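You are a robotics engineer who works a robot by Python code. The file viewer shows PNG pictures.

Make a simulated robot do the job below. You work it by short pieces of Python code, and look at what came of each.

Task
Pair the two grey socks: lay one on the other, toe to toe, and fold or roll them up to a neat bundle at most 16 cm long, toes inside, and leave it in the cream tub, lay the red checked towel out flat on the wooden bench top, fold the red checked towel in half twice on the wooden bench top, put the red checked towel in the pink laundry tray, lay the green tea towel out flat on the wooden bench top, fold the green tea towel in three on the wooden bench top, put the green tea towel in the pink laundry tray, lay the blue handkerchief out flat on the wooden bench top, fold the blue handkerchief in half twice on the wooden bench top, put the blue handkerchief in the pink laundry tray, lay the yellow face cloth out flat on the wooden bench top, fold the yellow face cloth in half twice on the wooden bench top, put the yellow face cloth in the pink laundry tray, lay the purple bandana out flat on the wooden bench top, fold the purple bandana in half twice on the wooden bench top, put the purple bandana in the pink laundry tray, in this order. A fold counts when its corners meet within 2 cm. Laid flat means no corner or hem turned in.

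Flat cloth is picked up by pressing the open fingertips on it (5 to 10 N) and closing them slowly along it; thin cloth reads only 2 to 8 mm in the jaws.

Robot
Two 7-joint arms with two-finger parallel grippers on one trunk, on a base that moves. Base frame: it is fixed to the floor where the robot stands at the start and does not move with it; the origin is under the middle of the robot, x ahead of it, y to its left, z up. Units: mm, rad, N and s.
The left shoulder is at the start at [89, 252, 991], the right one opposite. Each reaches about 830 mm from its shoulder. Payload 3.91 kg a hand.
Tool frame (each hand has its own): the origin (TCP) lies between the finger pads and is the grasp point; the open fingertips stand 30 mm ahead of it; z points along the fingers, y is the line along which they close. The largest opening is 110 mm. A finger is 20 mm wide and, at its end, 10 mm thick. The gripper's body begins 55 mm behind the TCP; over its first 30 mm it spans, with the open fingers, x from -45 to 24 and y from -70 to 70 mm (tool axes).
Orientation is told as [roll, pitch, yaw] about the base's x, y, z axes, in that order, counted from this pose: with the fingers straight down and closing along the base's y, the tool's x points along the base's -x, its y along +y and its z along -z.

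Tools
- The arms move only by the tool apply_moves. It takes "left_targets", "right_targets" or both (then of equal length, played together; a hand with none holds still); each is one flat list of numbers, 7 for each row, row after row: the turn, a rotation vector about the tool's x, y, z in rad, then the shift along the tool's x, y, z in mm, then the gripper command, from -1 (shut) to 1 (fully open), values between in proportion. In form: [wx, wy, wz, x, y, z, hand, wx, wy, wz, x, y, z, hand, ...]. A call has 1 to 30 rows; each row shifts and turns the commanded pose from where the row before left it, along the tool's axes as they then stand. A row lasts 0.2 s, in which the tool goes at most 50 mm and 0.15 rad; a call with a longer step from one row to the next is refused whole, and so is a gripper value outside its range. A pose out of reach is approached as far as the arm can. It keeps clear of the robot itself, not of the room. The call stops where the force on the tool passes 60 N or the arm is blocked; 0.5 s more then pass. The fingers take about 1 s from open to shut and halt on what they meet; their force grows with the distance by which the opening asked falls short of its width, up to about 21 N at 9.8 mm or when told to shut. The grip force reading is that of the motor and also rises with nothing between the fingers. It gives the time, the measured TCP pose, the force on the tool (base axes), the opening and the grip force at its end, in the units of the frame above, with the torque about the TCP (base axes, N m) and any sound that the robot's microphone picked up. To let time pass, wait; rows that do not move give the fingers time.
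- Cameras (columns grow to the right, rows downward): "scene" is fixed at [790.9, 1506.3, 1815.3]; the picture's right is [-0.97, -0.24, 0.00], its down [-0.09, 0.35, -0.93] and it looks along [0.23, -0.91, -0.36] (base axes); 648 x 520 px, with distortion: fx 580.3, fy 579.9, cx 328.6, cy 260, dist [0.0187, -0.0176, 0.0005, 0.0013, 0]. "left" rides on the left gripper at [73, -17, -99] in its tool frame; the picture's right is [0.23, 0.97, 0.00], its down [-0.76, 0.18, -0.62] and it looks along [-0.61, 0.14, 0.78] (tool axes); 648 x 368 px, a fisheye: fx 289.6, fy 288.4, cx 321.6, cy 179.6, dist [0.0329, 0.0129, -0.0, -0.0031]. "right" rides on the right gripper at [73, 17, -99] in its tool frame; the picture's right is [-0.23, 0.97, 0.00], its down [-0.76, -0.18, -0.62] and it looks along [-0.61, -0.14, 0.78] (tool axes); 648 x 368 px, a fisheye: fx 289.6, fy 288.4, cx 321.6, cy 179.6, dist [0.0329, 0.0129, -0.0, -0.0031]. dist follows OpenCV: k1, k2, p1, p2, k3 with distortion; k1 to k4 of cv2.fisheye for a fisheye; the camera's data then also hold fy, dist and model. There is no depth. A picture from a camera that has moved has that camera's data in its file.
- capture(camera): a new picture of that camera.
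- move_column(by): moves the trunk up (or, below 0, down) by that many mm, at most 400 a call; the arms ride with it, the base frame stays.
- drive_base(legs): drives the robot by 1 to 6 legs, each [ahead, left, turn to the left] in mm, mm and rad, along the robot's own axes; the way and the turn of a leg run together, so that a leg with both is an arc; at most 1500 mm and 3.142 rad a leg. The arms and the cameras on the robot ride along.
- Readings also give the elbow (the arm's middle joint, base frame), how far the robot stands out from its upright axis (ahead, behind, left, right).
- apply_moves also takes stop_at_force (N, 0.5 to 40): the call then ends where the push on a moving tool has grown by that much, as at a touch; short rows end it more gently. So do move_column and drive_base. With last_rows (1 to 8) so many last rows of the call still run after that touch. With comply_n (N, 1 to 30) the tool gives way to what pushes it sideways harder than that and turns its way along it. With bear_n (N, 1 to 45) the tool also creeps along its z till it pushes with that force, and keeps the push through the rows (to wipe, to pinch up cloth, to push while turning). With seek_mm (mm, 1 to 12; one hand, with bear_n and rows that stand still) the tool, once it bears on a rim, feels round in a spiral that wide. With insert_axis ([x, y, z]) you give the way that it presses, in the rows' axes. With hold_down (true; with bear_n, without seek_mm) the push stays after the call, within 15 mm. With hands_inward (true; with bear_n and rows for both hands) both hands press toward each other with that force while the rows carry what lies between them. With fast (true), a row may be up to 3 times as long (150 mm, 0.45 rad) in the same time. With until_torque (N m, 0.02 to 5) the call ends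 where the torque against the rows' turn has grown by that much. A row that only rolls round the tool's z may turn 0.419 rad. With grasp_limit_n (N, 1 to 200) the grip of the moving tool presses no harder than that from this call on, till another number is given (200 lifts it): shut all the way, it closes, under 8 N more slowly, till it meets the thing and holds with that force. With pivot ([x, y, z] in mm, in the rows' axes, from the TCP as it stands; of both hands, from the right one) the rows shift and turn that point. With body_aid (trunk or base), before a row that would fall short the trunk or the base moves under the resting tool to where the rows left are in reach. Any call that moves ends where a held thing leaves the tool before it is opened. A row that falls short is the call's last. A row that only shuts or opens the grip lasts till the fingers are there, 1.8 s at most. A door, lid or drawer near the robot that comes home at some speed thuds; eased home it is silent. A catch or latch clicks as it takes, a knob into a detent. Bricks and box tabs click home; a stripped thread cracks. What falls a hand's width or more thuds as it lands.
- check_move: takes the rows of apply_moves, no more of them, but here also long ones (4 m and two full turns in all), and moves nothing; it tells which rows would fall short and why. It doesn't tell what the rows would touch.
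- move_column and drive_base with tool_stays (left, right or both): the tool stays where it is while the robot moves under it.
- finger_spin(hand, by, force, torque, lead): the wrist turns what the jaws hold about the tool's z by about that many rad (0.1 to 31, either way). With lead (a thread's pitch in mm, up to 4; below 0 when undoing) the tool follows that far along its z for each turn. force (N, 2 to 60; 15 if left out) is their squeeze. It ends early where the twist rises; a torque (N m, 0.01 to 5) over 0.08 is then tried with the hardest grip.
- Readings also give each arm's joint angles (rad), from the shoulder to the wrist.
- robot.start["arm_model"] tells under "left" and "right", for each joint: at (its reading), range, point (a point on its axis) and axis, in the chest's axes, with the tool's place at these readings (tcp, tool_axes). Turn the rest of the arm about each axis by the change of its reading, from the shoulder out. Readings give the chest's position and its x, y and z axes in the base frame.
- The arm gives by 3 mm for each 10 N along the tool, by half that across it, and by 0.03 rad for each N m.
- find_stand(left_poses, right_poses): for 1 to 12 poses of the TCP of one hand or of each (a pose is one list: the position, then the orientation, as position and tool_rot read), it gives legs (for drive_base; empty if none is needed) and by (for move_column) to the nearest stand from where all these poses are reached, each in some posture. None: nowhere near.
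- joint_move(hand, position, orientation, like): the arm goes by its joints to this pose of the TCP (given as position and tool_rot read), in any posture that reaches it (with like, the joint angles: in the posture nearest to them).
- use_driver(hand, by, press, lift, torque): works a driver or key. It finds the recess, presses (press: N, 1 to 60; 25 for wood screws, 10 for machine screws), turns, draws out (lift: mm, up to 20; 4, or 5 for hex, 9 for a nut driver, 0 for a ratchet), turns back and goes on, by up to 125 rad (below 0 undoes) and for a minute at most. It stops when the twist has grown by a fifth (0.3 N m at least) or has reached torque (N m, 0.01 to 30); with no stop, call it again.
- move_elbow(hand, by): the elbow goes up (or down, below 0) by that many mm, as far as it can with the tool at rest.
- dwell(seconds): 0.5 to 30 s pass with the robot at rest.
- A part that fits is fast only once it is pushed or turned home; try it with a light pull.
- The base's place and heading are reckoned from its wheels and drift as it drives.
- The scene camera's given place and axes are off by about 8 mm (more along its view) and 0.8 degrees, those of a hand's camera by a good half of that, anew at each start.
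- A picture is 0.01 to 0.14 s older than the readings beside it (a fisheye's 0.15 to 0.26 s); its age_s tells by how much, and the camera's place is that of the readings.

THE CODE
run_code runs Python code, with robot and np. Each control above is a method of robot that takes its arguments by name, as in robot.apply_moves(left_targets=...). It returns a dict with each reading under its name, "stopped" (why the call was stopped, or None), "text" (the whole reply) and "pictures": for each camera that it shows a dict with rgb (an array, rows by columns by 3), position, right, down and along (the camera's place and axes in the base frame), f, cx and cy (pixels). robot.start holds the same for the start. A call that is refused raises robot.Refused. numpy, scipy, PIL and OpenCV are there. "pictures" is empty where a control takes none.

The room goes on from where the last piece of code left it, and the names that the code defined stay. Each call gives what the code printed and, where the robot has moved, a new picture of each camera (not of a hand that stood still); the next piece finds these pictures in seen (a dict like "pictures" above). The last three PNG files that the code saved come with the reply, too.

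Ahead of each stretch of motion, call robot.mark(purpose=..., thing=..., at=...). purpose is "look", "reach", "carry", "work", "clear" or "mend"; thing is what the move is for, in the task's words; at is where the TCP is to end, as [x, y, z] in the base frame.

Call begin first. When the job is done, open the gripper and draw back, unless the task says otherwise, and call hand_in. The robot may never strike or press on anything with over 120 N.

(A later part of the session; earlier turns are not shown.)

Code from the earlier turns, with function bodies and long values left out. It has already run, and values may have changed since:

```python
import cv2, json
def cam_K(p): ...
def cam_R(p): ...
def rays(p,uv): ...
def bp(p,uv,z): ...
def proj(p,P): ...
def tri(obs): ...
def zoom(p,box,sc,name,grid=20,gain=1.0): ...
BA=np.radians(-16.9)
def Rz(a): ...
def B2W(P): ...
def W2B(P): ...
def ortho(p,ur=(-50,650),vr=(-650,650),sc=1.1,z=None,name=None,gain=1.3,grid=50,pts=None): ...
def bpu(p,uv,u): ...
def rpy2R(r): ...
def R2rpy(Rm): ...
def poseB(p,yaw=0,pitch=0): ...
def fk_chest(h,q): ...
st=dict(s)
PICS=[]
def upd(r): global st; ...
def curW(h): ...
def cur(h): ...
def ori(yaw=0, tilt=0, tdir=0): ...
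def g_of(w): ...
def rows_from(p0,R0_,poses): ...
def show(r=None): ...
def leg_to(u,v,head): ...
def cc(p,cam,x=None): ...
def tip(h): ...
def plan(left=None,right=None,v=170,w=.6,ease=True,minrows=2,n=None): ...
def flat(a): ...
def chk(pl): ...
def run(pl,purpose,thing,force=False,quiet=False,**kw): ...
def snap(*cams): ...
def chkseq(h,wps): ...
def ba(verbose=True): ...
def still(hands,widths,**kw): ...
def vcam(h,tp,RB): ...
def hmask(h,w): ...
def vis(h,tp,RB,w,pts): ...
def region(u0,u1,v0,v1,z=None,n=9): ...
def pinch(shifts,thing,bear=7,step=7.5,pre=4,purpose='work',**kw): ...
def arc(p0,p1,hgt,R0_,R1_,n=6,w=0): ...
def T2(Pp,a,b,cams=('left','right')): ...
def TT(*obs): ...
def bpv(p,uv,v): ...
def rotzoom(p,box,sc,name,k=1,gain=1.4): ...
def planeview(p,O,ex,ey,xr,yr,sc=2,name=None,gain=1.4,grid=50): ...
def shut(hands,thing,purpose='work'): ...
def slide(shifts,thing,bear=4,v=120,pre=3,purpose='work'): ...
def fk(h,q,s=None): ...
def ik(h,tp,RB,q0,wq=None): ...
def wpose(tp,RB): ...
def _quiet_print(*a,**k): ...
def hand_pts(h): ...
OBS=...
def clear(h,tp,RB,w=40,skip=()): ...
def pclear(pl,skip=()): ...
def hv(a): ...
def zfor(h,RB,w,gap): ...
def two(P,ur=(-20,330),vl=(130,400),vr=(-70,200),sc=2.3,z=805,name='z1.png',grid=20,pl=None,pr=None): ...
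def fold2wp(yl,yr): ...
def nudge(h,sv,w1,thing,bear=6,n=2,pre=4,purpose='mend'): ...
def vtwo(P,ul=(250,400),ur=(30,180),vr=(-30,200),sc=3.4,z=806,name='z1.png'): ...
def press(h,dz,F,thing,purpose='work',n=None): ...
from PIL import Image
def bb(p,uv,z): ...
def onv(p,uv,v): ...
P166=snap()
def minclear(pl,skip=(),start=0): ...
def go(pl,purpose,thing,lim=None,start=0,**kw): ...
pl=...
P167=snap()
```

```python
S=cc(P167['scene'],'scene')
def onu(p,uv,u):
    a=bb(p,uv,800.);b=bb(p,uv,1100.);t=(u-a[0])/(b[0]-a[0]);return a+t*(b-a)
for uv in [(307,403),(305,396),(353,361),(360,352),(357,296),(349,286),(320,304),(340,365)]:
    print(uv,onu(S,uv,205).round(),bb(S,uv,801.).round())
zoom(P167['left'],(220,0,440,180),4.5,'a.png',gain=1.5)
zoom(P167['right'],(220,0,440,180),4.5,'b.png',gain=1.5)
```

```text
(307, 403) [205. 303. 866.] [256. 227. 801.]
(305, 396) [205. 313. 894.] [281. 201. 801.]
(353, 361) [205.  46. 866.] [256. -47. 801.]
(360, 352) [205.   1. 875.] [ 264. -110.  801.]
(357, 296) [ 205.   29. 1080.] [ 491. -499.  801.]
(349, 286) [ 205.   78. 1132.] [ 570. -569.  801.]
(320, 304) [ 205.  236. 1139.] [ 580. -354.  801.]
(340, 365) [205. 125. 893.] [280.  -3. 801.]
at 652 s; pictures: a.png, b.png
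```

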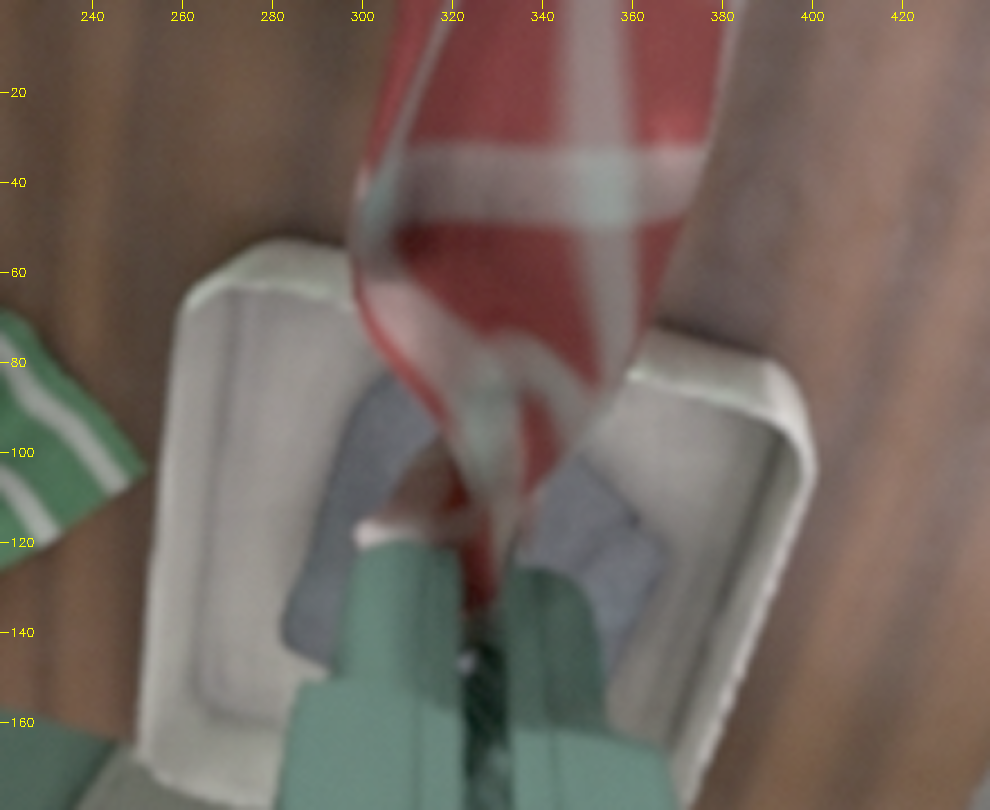

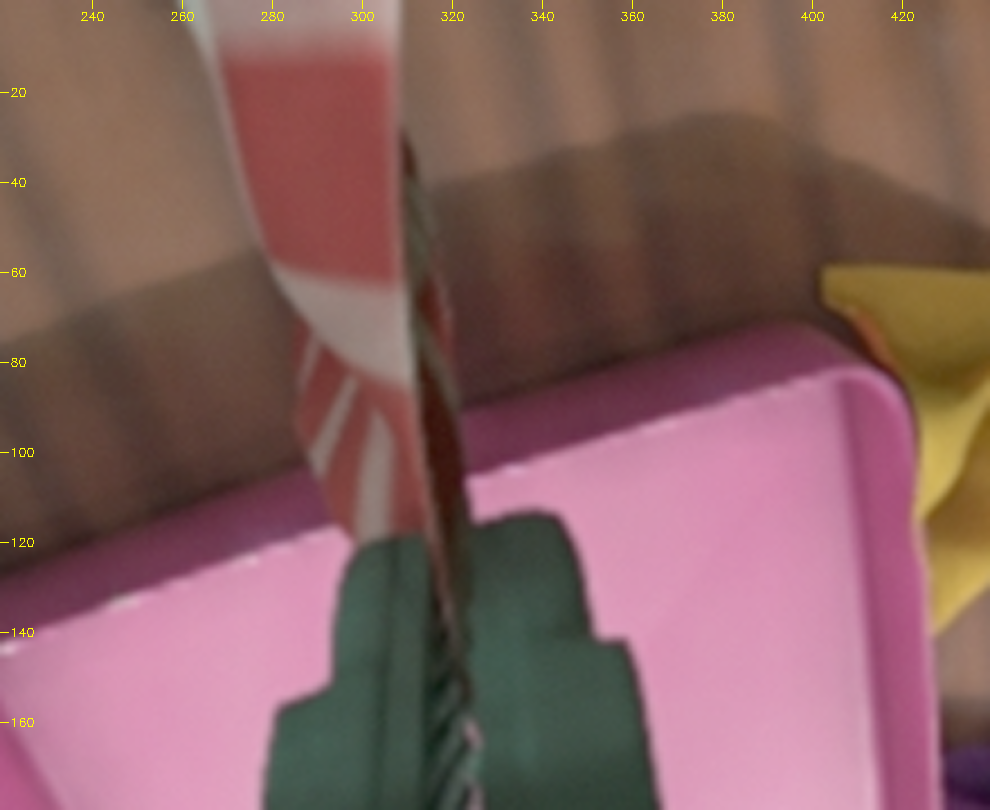

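```python
for o,s in PICS:
    if 170<s['time_s']<470:
        line=f"{s['time_s']:.0f} "
        for h in('left','right'):
            Rm=Rz(BA).T@rpy2R(s[h+'_tool_rot']);tp=W2B(np.array(s[h+'_position'],float))+30*Rm[:,2]
            line+=f"{h[0]} {tp.round().astype(int)} z{Rm[:2,2].round(1)} x{Rm[:2,0].round(1)} w{s[h+'_width']:.0f} | "
        print(line)
```

```text
0.5 0.9] x[-0.1  0.2] w2 | 
187 l [ 124  213 1092] z[ 0.4 -0.9] x[0.8 0.1] w70 | r [ 247   91 1264] z[0.5 0.9] x[-0.1  0.2] w2 | 
189 l [ 161  134 1063] z[ 0.4 -0.9] x[0.8 0.1] w70 | r [ 247   91 1264] z[0.5 0.9] x[-0.1  0.2] w2 | 
190 l [ 196   59 1053] z[ 0.4 -0.9] x[0.8 0.1] w85 | r [ 247   91 1264] z[0.5 0.9] x[-0.1  0.2] w2 | 
192 l [ 196   59 1053] z[ 0.4 -0.9] x[0.8 0.1] w2 | r [ 247   91 1264] z[0.5 0.9] x[-0.1  0.2] w2 | 
197 l [ 274  250 1249] z[ 0.4 -0.9] x[0.9 0.4] w2 | r [ 273   48 1251] z[0.4 0.9] x[ 0.9 -0.4] w2 | 
197 l [ 274  250 1249] z[ 0.4 -0.9] x[0.9 0.4] w2 | r [ 273   48 1251] z[0.4 0.9] x[ 0.9 -0.4] w2 | 
200 l [ 395  303 1305] z[ 0.4 -0.9] x[0.9 0.4] w2 | r [ 397  100 1303] z[0.4 0.9] x[ 0.9 -0.4] w2 | 
209 l [-61 277 841] z[-0.7 -0.2] x[ 0.7 -0.1] w2 | r [-64  84 842] z[-0.7  0.2] x[0.7 0.1] w2 | 
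216 l [440 237 922] z[0.3 0. ] x[ 0. -1.] w90 | r [301  14 914] z[ 0.1 -0. ] x[-1. -0.] w51 | 
219 l [510 262 824] z[ 0.3 -0. ] x[ 0. -1.] w90 | r [301  14 914] z[0.1 0. ] x[-1. -0.] w51 | 
223 l [498 439 823] z[ 0.4 -0. ] x[ 0. -1.] w90 | r [300  14 914] z[0.1 0. ] x[-1. -0.] w51 | 
223 l [498 439 823] z[ 0.4 -0. ] x[ 0. -1.] w90 | r [300  14 914] z[0.1 0. ] x[-1. -0.] w51 | 
227 l [469 486 916] z[0.3 0. ] x[ 0. -1.] w76 | r [482  76 806] z[0.5 0.2] x[-0.8 -0.3] w61 | 
230 l [410 328 925] z[ 0.1 -0. ] x[ 0. -1.] w56 | r [542 121 820] z[0.6 0.2] x[-0.7 -0.3] w20 | 
235 l [394 298 850] z[ 0.2 -0.2] x[ 0.7 -0.7] w41 | r [384  90 850] z[-0. -0.] x[0. 1.] w41 | 
238 l [390 275 804] z[ 0.2 -0.2] x[ 0.7 -0.7] w2 | r [364  88 802] z[0. 0.] x[-0.  1.] w3 | 
241 l [484 276 846] z[ 0.3 -0.3] x[ 0.6 -0.6] w2 | r [462  86 854] z[0.3 0.1] x[-0.  1.] w3 | 
244 l [536 277 811] z[ 0.5 -0.4] x[ 0.5 -0.6] w2 | r [511  88 811] z[0.5 0.1] x[-0.  1.] w3 | 
247 l [521 300 871] z[ 0.4 -0.4] x[ 0.6 -0.6] w42 | r [500  62 879] z[0.5 0.3] x[0.3 0.9] w43 | 
249 l [521 300 871] z[ 0.4 -0.4] x[ 0.6 -0.6] w42 | r [568  94 821] z[0.7 0.2] x[0.7 0.2] w80 | 
255 l [521 300 871] z[ 0.4 -0.4] x[ 0.6 -0.6] w42 | r [ 520   53 1122] z[0.8 0.1] x[0.5 0.2] w4 | 
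261 l [521 300 871] z[ 0.4 -0.4] x[ 0.6 -0.6] w42 | r [ 214 -490  848] z[ 0.2 -0.1] x[1. 0.] w4 | 
264 l [521 300 871] z[ 0.4 -0.4] x[ 0.6 -0.6] w42 | r [ 251 -440  987] z[ 0.2 -0. ] x[1. 0.] w45 | 
267 l [521 300 871] z[ 0.4 -0.4] x[ 0.6 -0.6] w42 | r [476  33 850] z[ 0.4 -0. ] x[ 0.9 -0. ] w42 | 
267 l [521 300 871] z[ 0.4 -0.4] x[ 0.6 -0.6] w42 | r [476  33 850] z[ 0.4 -0. ] x[ 0.9 -0. ] w42 | 
270 l [534 280 830] z[ 0.5 -0.5] x[ 0.5 -0.5] w42 | r [528  33 829] z[0.5 0.4] x[0.5 0.5] w42 | 
273 l [529 261 809] z[ 0.5 -0.5] x[ 0.5 -0.5] w3 | r [517  52 808] z[0.4 0.4] x[0.5 0.5] w3 | 
278 l [ 68 275 854] z[-0.3 -0.3] x[-0.6 -0.7] w2 | r [ 64  58 851] z[-0.3  0.3] x[-0.6  0.7] w3 | 
282 l [ 84 275 913] z[-0.2 -0.3] x[-0.7 -0.7] w46 | r [ 75  54 914] z[-0.2  0.3] x[-0.7  0.7] w45 | 
284 l [ 84 275 913] z[-0.2 -0.3] x[-0.7 -0.7] w46 | r [ 75  54 914] z[-0.2  0.3] x[-0.7  0.7] w45 | 
286 l [ 42 273 854] z[-0.1 -0.3] x[-0.7 -0.7] w53 | r [ 24  50 852] z[-0.2  0.3] x[-0.7  0.7] w53 | 
295 l [ 34 269 807] z[-0.2 -0.2] x[-0.7 -0.7] w3 | r [ 12  57 808] z[-0.2  0.2] x[-0.7  0.7] w1 | 
297 l [ 86 270 868] z[-0.2 -0.3] x[-0.6 -0.7] w3 | r [ 64  57 868] z[-0.2  0.3] x[-0.6  0.7] w1 | 
302 l [128 272 857] z[-0.2 -0.3] x[-0.5 -0.8] w3 | r [105  62 856] z[-0.2  0.3] x[-0.5  0.8] w1 | 
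304 l [ 60 276 812] z[-0.3 -0.2] x[-0.7 -0.7] w3 | r [ 39  59 812] z[-0.3  0.2] x[-0.7  0.7] w1 | 
305 l [ 51 278 814] z[-0.3 -0.2] x[-0.7 -0.7] w3 | r [ 20  43 814] z[-0.3  0.2] x[-0.7  0.7] w1 | 
310 l [ 73 280 811] z[-0.3 -0.2] x[-0.7 -0.7] w3 | r [ 20  41 811] z[-0.3  0.2] x[-0.7  0.7] w1 | 
315 l [ 71 290 926] z[-0.3 -0.2] x[-0.7 -0.7] w42 | r [ 66  55 925] z[-0.2  0.2] x[-0.7  0.7] w42 | 
317 l [235 307 879] z[0. 0.] x[ 0. -1.] w38 | r [247  75 879] z[-0.  0.] x[-0.  1.] w38 | 
321 l [217 316 801] z[0. 0.] x[ 0. -1.] w0 | r [217  77 802] z[ 0. -0.] x[0. 1.] w7 | 
325 l [200 317 803] z[-0.1 -0. ] x[-0. -1.] w12 | r [217  77 802] z[ 0. -0.] x[0. 1.] w7 | 
329 l [304 292 807] z[0.2 0. ] x[ 0. -1.] w12 | r [312  48 808] z[0.2 0. ] x[-0.  1.] w7 | 
332 l [110 293 869] z[-0.2 -0.2] x[-0.7 -0.7] w44 | r [101  50 869] z[-0.2  0.2] x[-0.7  0.7] w44 | 
336 l [110 288 802] z[-0. -0.] x[-0.7 -0.7] w2 | r [107  52 802] z[-0. -0.] x[-0.7  0.7] w2 | 
340 l [112 273 839] z[-0.1 -0.1] x[-0.7 -0.7] w2 | r [124  35 838] z[-0.1  0.1] x[-0.7  0.7] w2 | 
344 l [148 270 942] z[-0.1 -0.1] x[-0.9 -0.5] w44 | r [110  60 929] z[-0.1  0.1] x[-0.3  0.9] w44 | 
349 l [149 271 942] z[-0.1 -0.1] x[-0.9 -0.5] w44 | r [100  70 884] z[-0. -0.] x[-0.1  1. ] w21 | 
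352 l [310 296 855] z[-0. -0.] x[-1.  -0.1] w44 | r [ 92 280 855] z[ 0. -0.] x[-1. -0.] w44 | 
357 l [310 296 855] z[-0. -0.] x[-1.  -0.1] w44 | r [ 73 283 803] z[0. 0.] x[-0.  1.] w5 | 
360 l [310 296 855] z[-0. -0.] x[-1.  -0.1] w44 | r [ 87 281 846] z[-0. -0.] x[-0.9  0.3] w40 | 
365 l [310 276 802] z[ 0. -0.] x[-1. -0.] w14 | r [ 86 258 802] z[ 0. -0.] x[-1.  -0.1] w3 | 
368 l [326  88 839] z[ 0.  -0.1] x[-1. -0.] w14 | r [104  78 838] z[-0. -0.] x[-1. -0.] w3 | 
370 l [327  61 810] z[-0. -0.] x[-1.  -0.1] w14 | r [109  40 814] z[0. 0.] x[-1.  -0.1] w4 | 
371 l [327  66 848] z[ 0.1 -0.2] x[-1.  -0.1] w50 | r [107  41 846] z[-0.  0.] x[-1.  -0.1] w44 | 
375 l [296  36 849] z[ 0.1 -0.3] x[-1.  -0.1] w0 | r [114  16 851] z[0. 0.] x[-1.  -0.1] w0 | 
377 l [341 259 950] z[ 0.1 -0.1] x[-1.  -0.1] w40 | r [184  81 856] z[-0. -0.] x[-1.  -0.1] w34 | 
382 l [341 258 950] z[ 0.1 -0.1] x[-1.  -0.1] w40 | r [132  54 880] z[0. 0.] x[-1.  -0.1] w60 | 
387 l [254  51 814] z[ 0.  -0.3] x[ 0.1 -1. ] w66 | r [ 93  22 844] z[-0.   0.1] x[-1.  -0.1] w43 | 
390 l [254  51 814] z[ 0.  -0.3] x[ 0.1 -1. ] w66 | r [ 88  38 810] z[-0.  0.] x[-1.  -0.1] w2 | 
392 l [254  51 814] z[ 0.  -0.3] x[ 0.1 -1. ] w66 | r [ 92  -4 811] z[-0.  0.] x[-1.  -0.1] w2 | 
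396 l [117 106 808] z[ 0.1 -0.5] x[ 0.1 -0.8] w56 | r [ 94  -3 811] z[-0.  0.] x[-1.  -0.1] w2 | 
398 l [117 106 808] z[ 0.1 -0.5] x[ 0.1 -0.8] w56 | r [ 95  17 855] z[-0.  0.] x[-1.  -0.1] w20 | 
404 l [161 150 878] z[ 0.  -0.4] x[ 0.1 -0.9] w51 | r [101  20 861] z[-0. -0.] x[-1.  -0.1] w33 | 
404 l [161 150 878] z[ 0.  -0.4] x[ 0.1 -0.9] w51 | r [101  20 861] z[-0. -0.] x[-1.  -0.1] w33 | 
410 l [302 110 804] z[ 0.  -0.1] x[-1.  -0.1] w2 | r [102  86 804] z[ 0.  -0.1] x[-1.  -0.1] w7 | 
416 l [302 110 804] z[ 0.  -0.1] x[-1.  -0.1] w2 | r [102  86 804] z[ 0.  -0.1] x[-1.  -0.1] w7 | 
418 l [303  76 897] z[ 0.  -0.2] x[-1.  -0.1] w2 | r [100  62 899] z[ 0.  -0.1] x[-1.  -0.1] w2 | 
418 l [303  76 897] z[ 0.  -0.2] x[-1.  -0.1] w2 | r [100  62 899] z[ 0.  -0.1] x[-1.  -0.1] w2 | 
420 l [304  57 948] z[ 0.  -0.2] x[-1.  -0.1] w2 | r [101  44 950] z[ 0.  -0.1] x[-1.  -0.1] w2 | 
424 l [304 209 811] z[ 0.  -0.1] x[-1. -0.] w2 | r [100 197 811] z[ 0.  -0.1] x[-1.  -0.1] w2 | 
428 l [305 208 812] z[ 0.  -0.1] x[-1. -0.] w2 | r [129  22 864] z[ 0. -0.] x[-1.  -0.3] w34 | 
433 l [305 208 812] z[ 0.  -0.1] x[-1. -0.] w2 | r [114  43 831] z[-0.  0.] x[-1.  -0.3] w2 | 
435 l [305 208 812] z[ 0.  -0.1] x[-1. -0.] w2 | r [ 82  88 838] z[ 0. -0.] x[-1.  -0.1] w2 | 
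439 l [305 208 812] z[ 0.  -0.1] x[-1. -0.] w2 | r [ 75  72 849] z[-0.  0.] x[-1. -0.] w36 | 
442 l [305 208 812] z[ 0.  -0.1] x[-1. -0.] w2 | r [115  59 828] z[ 0. -0.] x[-0.  1.] w37 | 
447 l [305 208 812] z[ 0.  -0.1] x[-1. -0.] w2 | r [105  83 823] z[-0.  0.] x[-0.  1.] w2 | 
452 l [305 208 812] z[ 0.  -0.1] x[-1. -0.] w2 | r [ 62 135 846] z[ 0. -0.] x[-1. -0.] w40 | 
456 l [305 208 812] z[ 0.  -0.1] x[-1. -0.] w2 | r [ 68 149 821] z[-0. -0.] x[-1.   0.2] w2 | 
459 l [305 208 812] z[ 0.  -0.1] x[-1. -0.] w2 | r [ 67 101 817] z[ 0. -0.] x[-1.  0.] w2 | 
462 l [305 208 812] z[ 0.  -0.1] x[-1. -0.] w2 | r [ 94  94 868] z[0. 0.] x[-0.9  0.5] w50 | 
465 l [314  99 871] z[ 0.  -0.2] x[-1. -0.] w50 | r [ 93  95 868] z[-0.  0.] x[-0.9  0.5] w50 | 
468 l [310 104 831] z[ 0.  -0.1] x[-1. -0.] w44 | r [112  62 833] z[ 0. -0.] x[-0.  1.] w42 |
at 652 s; pictures: none, as the robot has not moved
```

```python
def lay(h,v,yaw):
    pts=[(150,1100,5),(108,1072,0),(122,1046,0),(200,981,-4),(261,921,-9),(312,861,-14),(350,809,-18)]
    return [((u,v,z),ori(yaw,t,0),None) for u,z,t in pts]
pl=plan(left=lay('left',319,90),right=lay('right',57,-90),v=140,w=.5)
go(pl,'work','red checked towel')
P168=snap()
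ortho(cc(P168['scene'],'scene'),(0,450),(-50,420),2,name='a.png',gain=1.5);
```

```text
{'l.reach': 613, 'l.ftip': 4.9, 'l.tub': 20, 'r.reach': 628, 'r.ftip': 4.9}
rows 19
t 656.2 stopped: None
left: tcp[359.2 317.3 837.4] tip[349.9 317.4 808.9] z[-0.31  0.   -0.95] y[-0.95  0.    0.31] w=2.5 gf=13.1 F=[-0.7, 0.6, 0.8] q=[ 2.28  0.22 -1.68  0.75 -1.3   1.84 -1.03] el=[ 139.  447. 1016.]
right: tcp[357.7  56.7 837.5] tip[348.3  56.8 809. ] z[-0.31  0.   -0.95] y[ 0.95 -0.   -0.31] w=3.7 gf=8.0 F=[0.1, 0.7, 4.7] q=[ 2.28  0.03 -1.69  0.6  -1.26  1.84 -0.98] el=[ 142.  -81. 1012.]
at 656 s; pictures: scene, right, left, a.png
```

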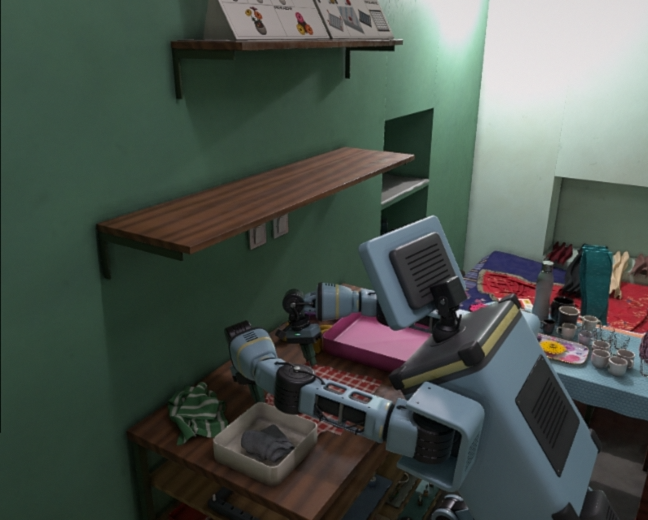

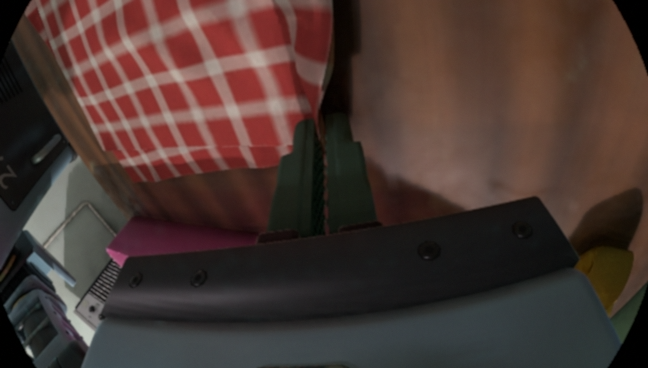

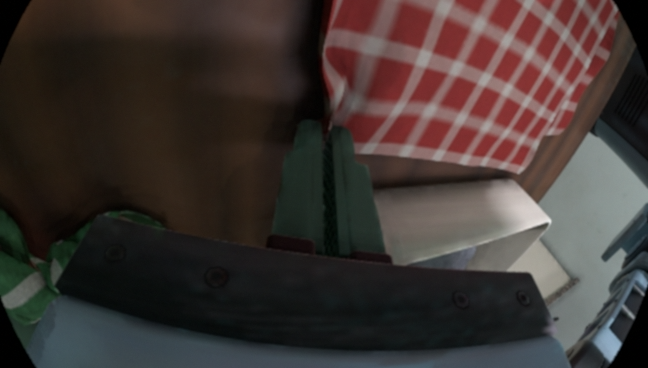

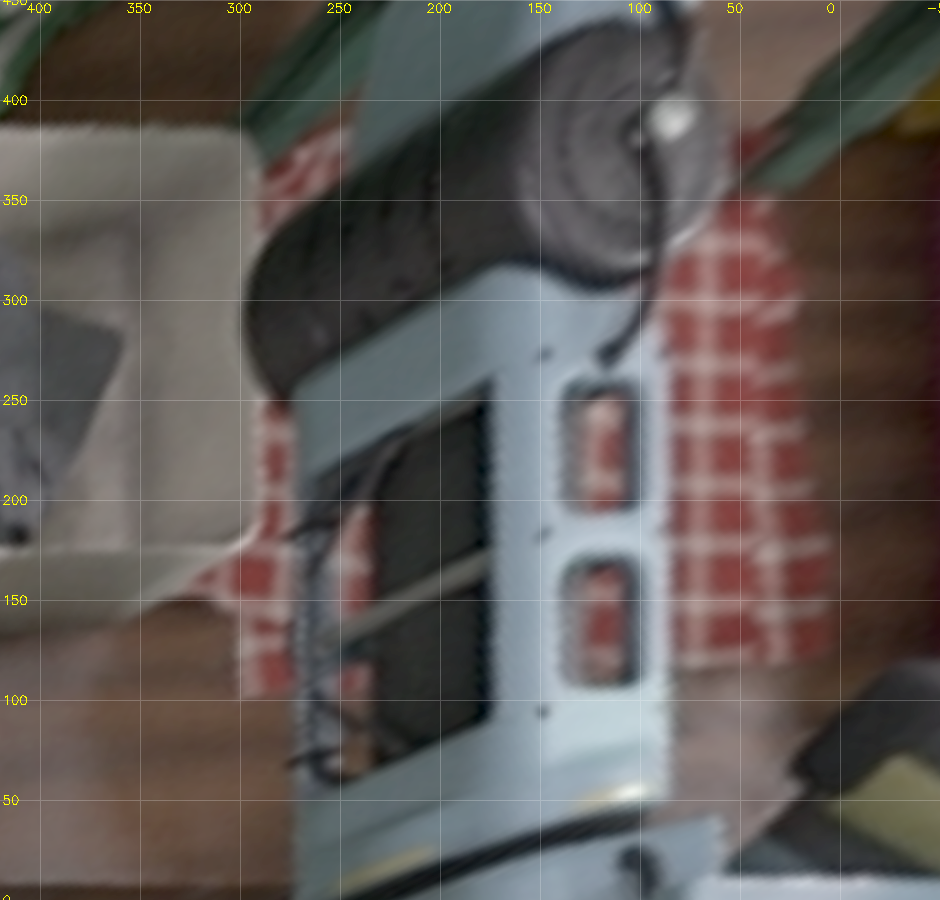

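```python
ortho(cc(P168['left'],'left'),(50,420),(150,400),3,z=804,name='a.png',gain=1.7);
ortho(cc(P168['right'],'right'),(50,420),(-30,220),3,z=804,name='b.png',gain=1.7);
zoom(P168['left'],(480,0,648,200),5,'c.png',gain=1.6)
```

```text
at 656 s; pictures: a.png, b.png, c.png
```

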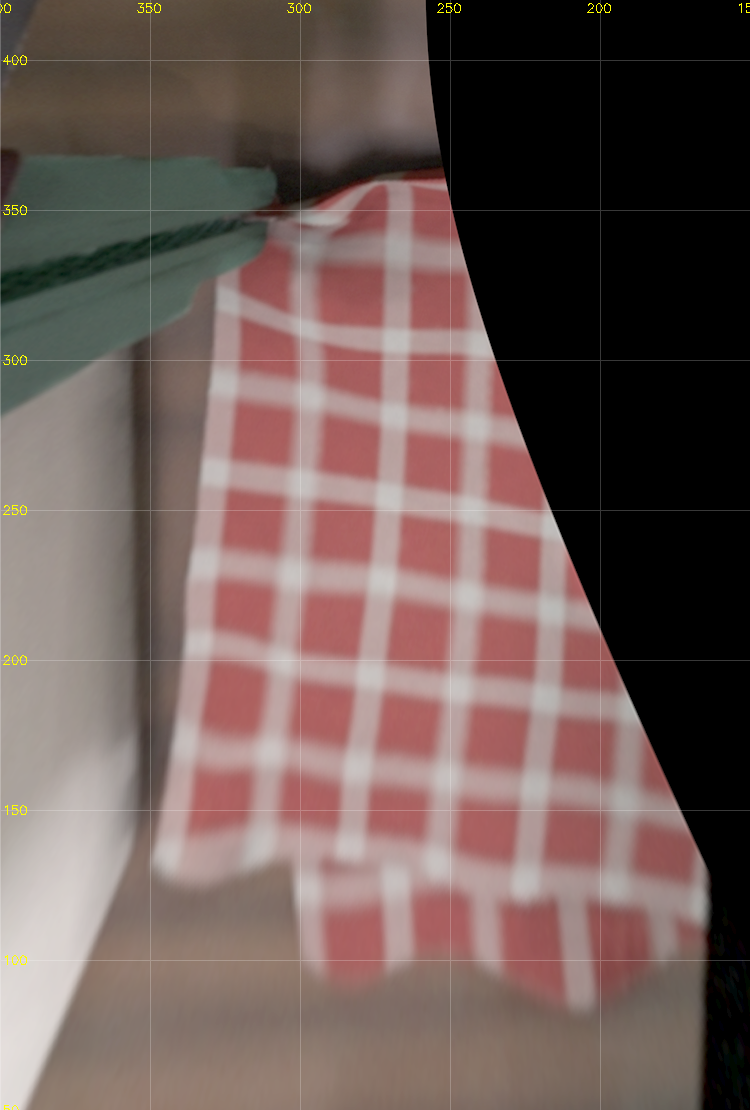

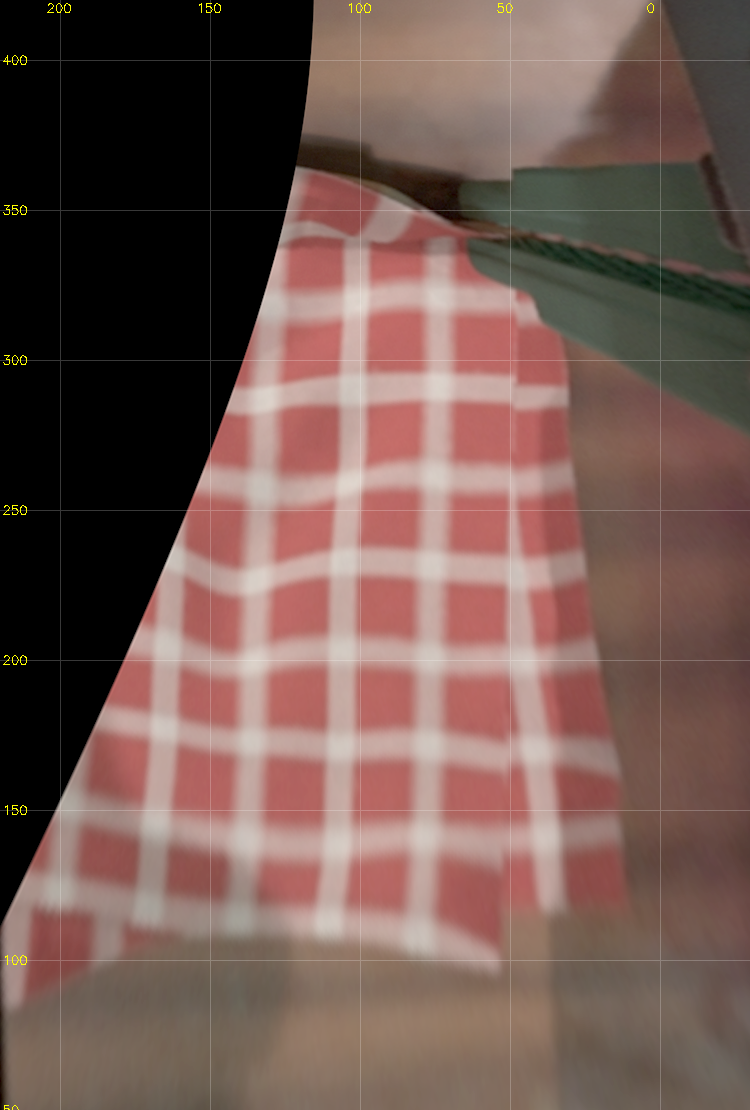

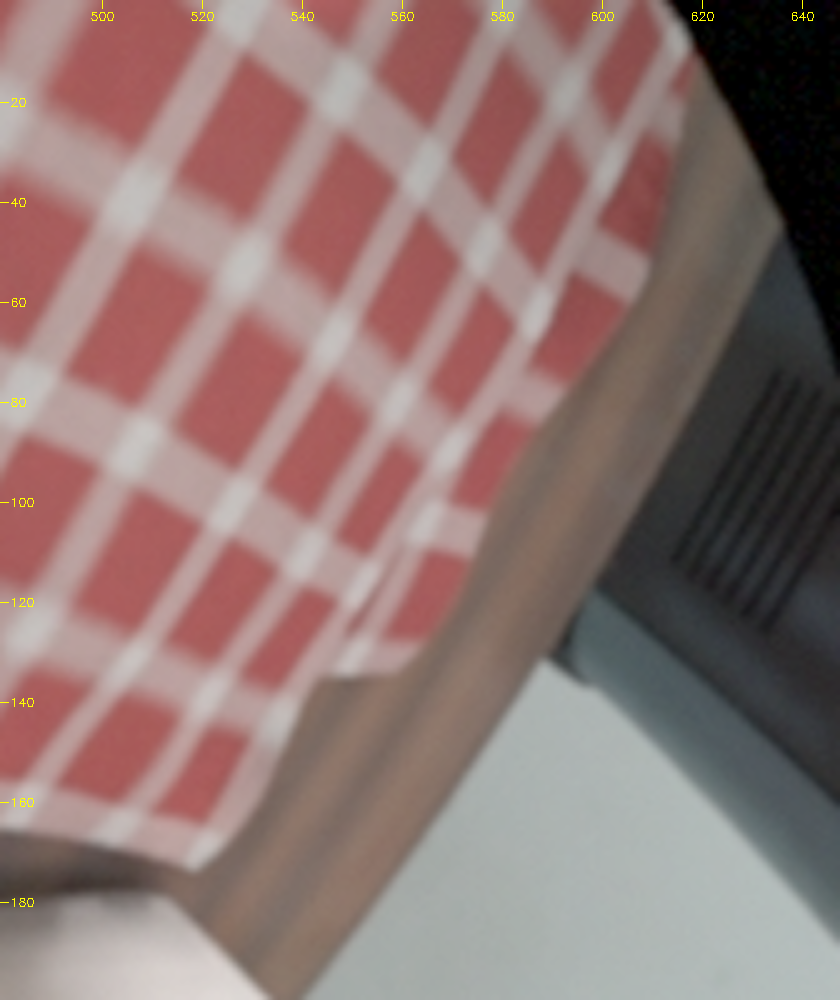

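```python
robot.mark(purpose='clear',thing='red checked towel',at=flat(curW('left')[0]))
still(['left','right'],[14,26])
pl=plan(left=[((356,316,850),ori(90,-14,0),32),((270,308,895),ori(90,-4,0),38),((170,300,885),ori(90,0,0),40)],
        right=[((354,58,850),ori(-90,-14,0),32),((260,62,895),ori(-90,-4,0),38),((135,70,885),ori(-90,0,0),40)],v=170,w=.5)
go(pl,'mend','red checked towel')
P169=snap()
ortho(cc(P169['left'],'left'),(50,420),(150,400),3,z=804,name='a.png',gain=1.7);
ortho(cc(P169['right'],'right'),(50,420),(-30,220),3,z=804,name='b.png',gain=1.7);
ortho(cc(P169['scene'],'scene'),(0,450),(-50,420),2,name='c.png',gain=1.5);
```

```text
t 658.2 stopped: None
left: tcp[359.6 317.7 836.9] tip[350.3 317.8 808.4] z[-0.31  0.   -0.95] y[-0.95  0.    0.31] w=26.0 gf=0.0 F=[-0.4, -0.7, -0.7] q=[ 2.28  0.22 -1.68  0.76 -1.3   1.84 -1.02] el=[ 137.  448. 1015.]
right: tcp[357.   56.5 839.3] tip[347.5  56.6 810.8] z[-0.32  0.   -0.95] y[ 0.95 -0.   -0.32] w=26.3 gf=0.1 F=[0.3, 0.1, -0.4] q=[ 2.28  0.03 -1.69  0.6  -1.25  1.84 -0.98] el=[ 140.  -86. 1014.]
{'l.reach': 613, 'l.ftip': 10.7, 'l.tub': 21, 'r.reach': 627, 'r.ftip': 12.3}
rows 10
t 660.6 stopped: None
left: tcp[171.  301.3 915.9] tip[171.1 301.5 885.9] z[ 0.  0. -1.] y[-1.  0. -0.] w=39.9 gf=0.1 F=[0.1, -0.5, 0.2] q=[ 2.51  0.69 -1.57  2.02 -1.28  1.64 -0.24] el=[  69.  591. 1075.]
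right: tcp[135.8  72.9 911.9] tip[135.9  72.9 881.9] z[ 0.01  0.   -1.  ] y[ 1. -0.  0.] w=42.6 gf=0.1 F=[-0.5, 0.4, 0.0] q=[ 2.54  0.5  -1.58  2.04 -1.25  1.57 -0.02] el=[  98. -236. 1094.]
at 661 s; pictures: scene, right, left, a.png, b.png, c.png
```

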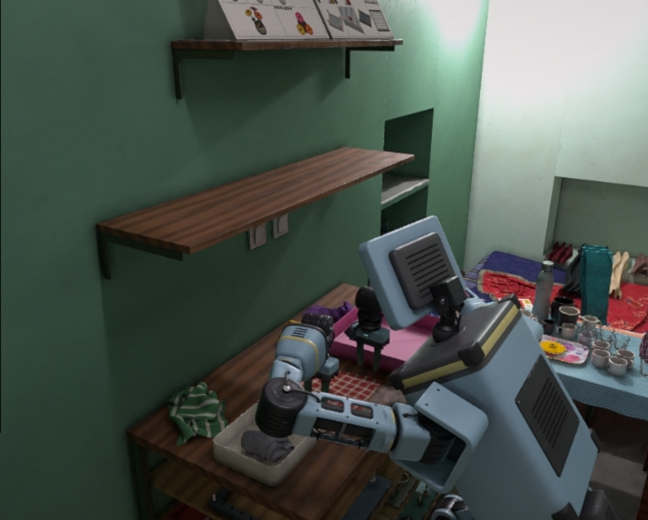

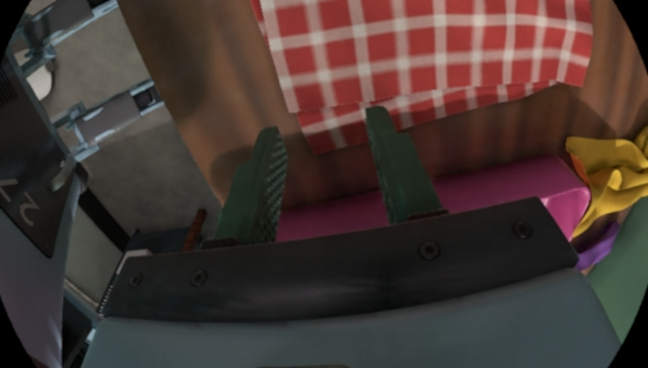

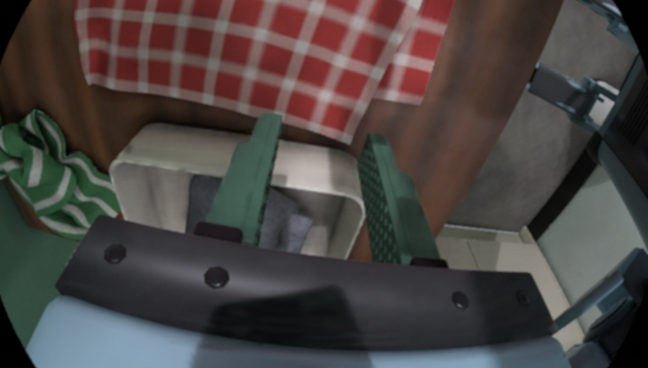

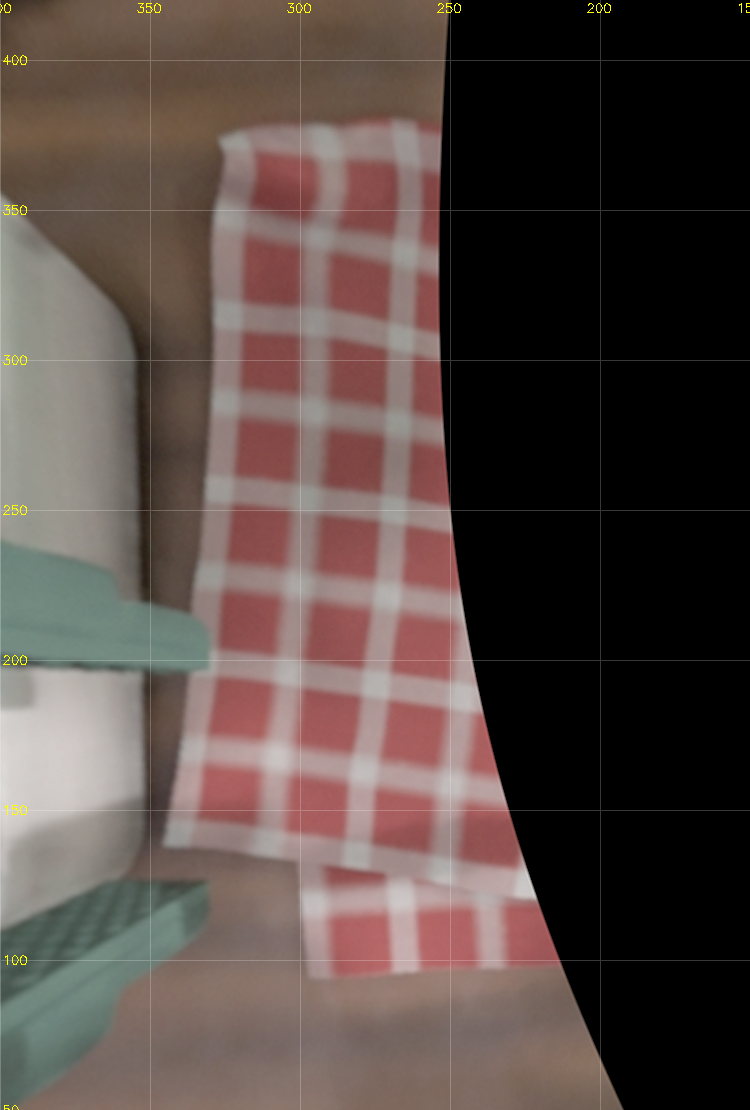

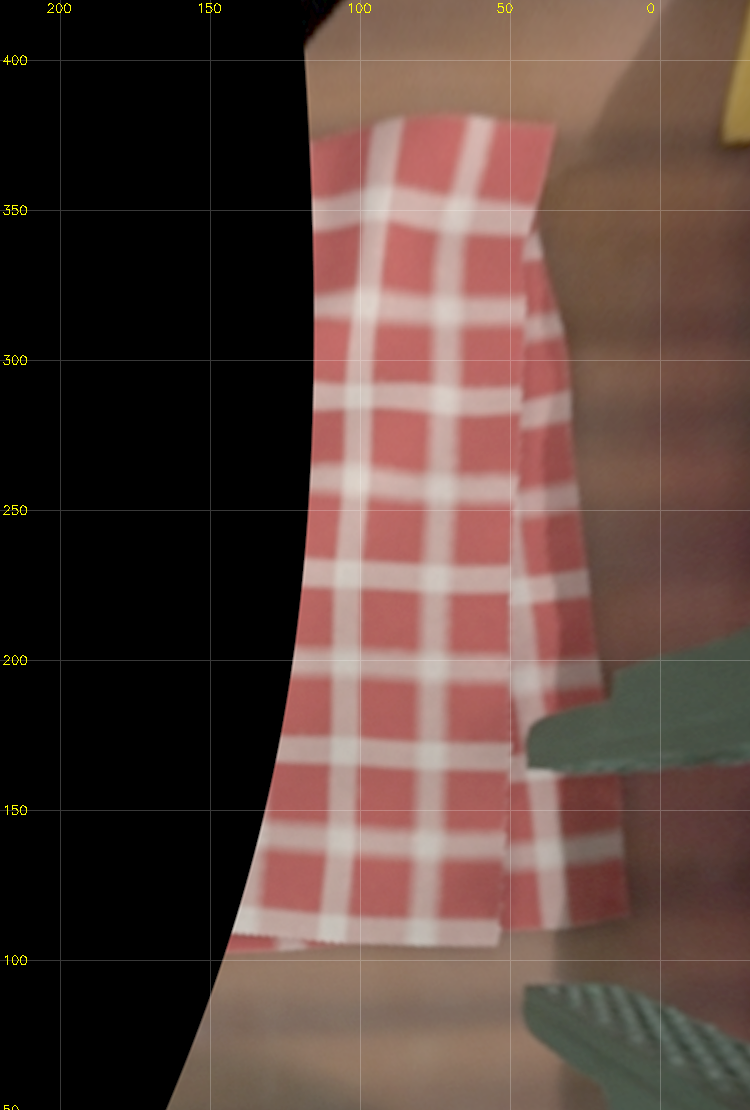

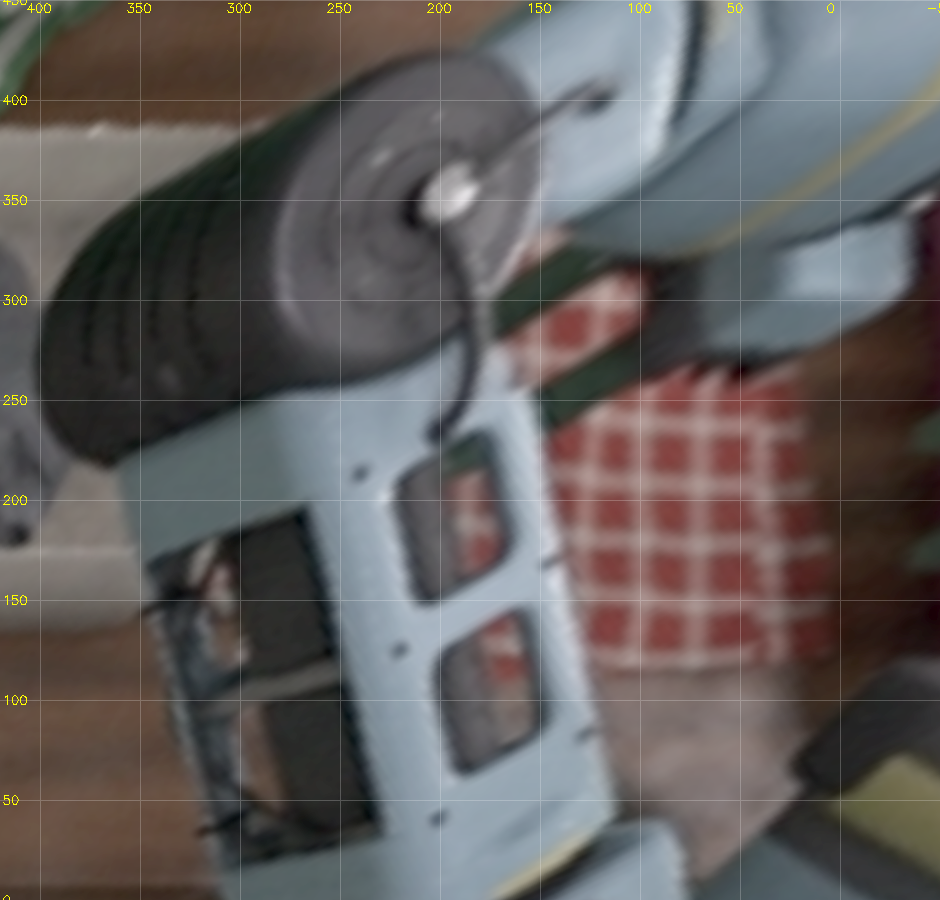

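```python
pl=plan(left=[((166,321,850),ori(82),38),((165.5,323,814),ori(82),38)],right=[((132,68,850),ori(-92),38),((132,66,814),ori(-92),38)],v=110,w=.5)
go(pl,'mend','red checked towel')
P170=snap('left','right')
def fing(h):
    tp=tip(h);R_=cur(h)[1];w=st[h+'_width']
    return [[tp+R_[:,0]*x+R_[:,1]*s*(w/2+t) for x,t in((-10,0),(10,0),(10,10),(-10,10))] for s in(-1,1)]
def oview(P,h,ur,vr,sc=5,z=804,name='a.png',gain=1.7,grid=20,hands=None):
    im=ortho(cc(P[h],h),ur,vr,sc,z=z,gain=gain,grid=grid)
    for hh in hands or [h]:
        for q in fing(hh):
            cv2.polylines(im,[np.array([[(vr[1]-x[1])*sc,(ur[1]-x[0])*sc] for x in q],np.int32)],True,(0,255,255),1)
    Image.fromarray(im).save(name)
oview(P170,'left',(80,220),(240,380),6,name='a.png');oview(P170,'right',(70,210),(0,140),6,name='b.png')
```

```text
{'l.reach': 387, 'l.ftip': 13.0, 'l.tub': 11, 'r.reach': 382, 'r.ftip': 13.0}
rows 6
t 662.3 stopped: None
left: tcp[164.7 321.3 843.9] tip[164.6 321.2 813.9] z[-0. -0. -1.] y[-0.99  0.14  0.  ] w=38.1 gf=0.0 F=[0.4, -0.5, -1.3] q=[ 2.4   0.77 -1.65  2.11 -1.42  1.55 -0.38] el=[  60.  612. 1038.]
right: tcp[130.6  65.8 843.8] tip[130.8  65.9 813.8] z[ 0.01  0.   -1.  ] y[ 1.   -0.04  0.  ] w=37.9 gf=0.0 F=[-1.1, 0.4, 0.7] q=[ 2.45  0.52 -1.68  2.12 -1.39  1.47  0.05] el=[ 105. -242. 1061.]
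at 662 s; pictures: scene, right, left, a.png, b.png
```

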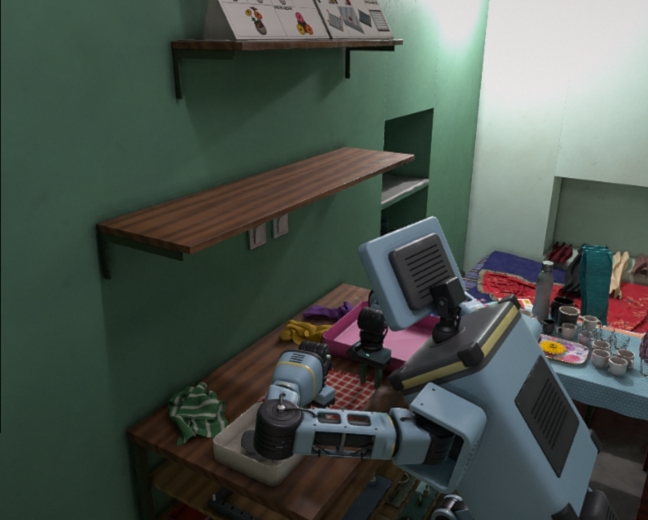

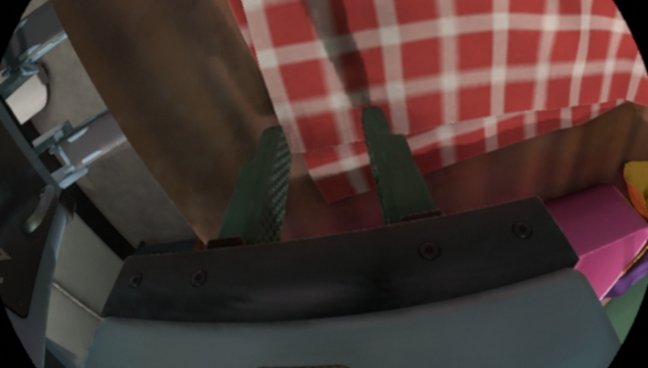

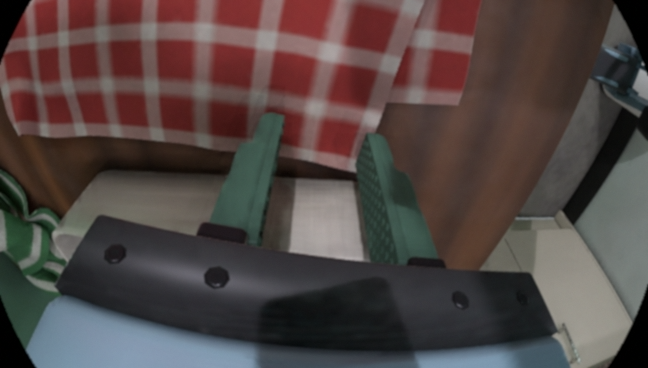

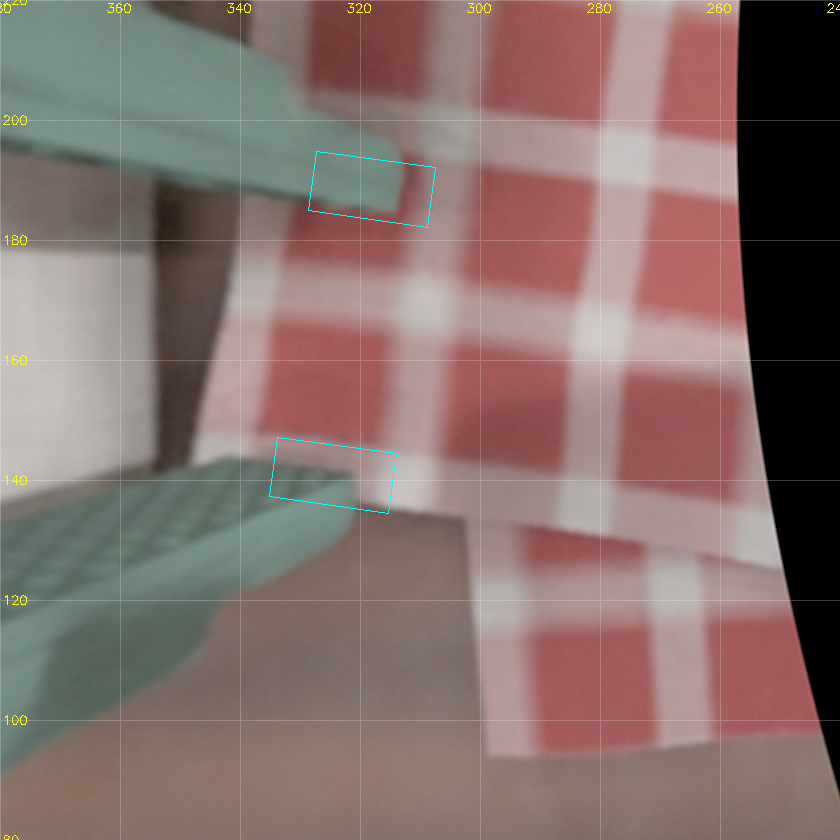

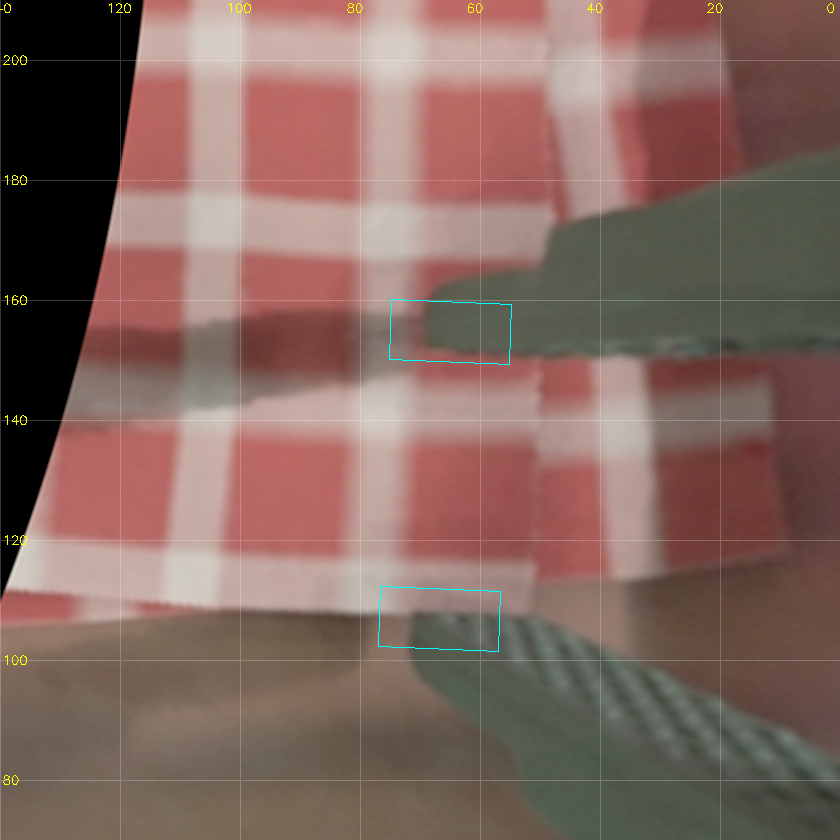

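```python
pl=plan(left=[((165.5,324,804),None,None)],right=[((130.5,60,804.5),None,None)],v=60)
go(pl,'mend','red checked towel',quiet=True)
pinch({'left':19*hv(-8),'right':19*hv(-2)},'red checked towel',purpose='mend')
P171=snap('left','right')
zoom(P171['left'],(220,20,460,220),4,'a.png',gain=1.6);zoom(P171['right'],(200,20,440,220),4,'b.png',gain=1.6)
```

```text
{'l.reach': 365, 'l.ftip': 2.9, 'l.tub': 10, 'r.reach': 362, 'r.ftip': 3.3}
t 665.6 stopped: None
left: tcp[182.  322.5 832.8] tip[181.9 322.4 802.8] z[-0.   -0.01 -1.  ] y[-0.99  0.14  0.  ] w=2.3 gf=16.6 F=[-1.9, 0.2, 7.6] q=[ 2.36  0.76 -1.66  2.04 -1.46  1.53 -0.43] el=[  65.  608. 1029.]
right: tcp[149.   59.9 832.7] tip[149.   60.1 802.7] z[ 0.    0.01 -1.  ] y[ 1.   -0.03  0.  ] w=7.7 gf=2.2 F=[-2.2, 1.4, 6.1] q=[ 2.41  0.54 -1.7   2.07 -1.42  1.46 -0.02] el=[ 107. -246. 1050.]
at 666 s; pictures: scene, right, left, a.png, b.png
```

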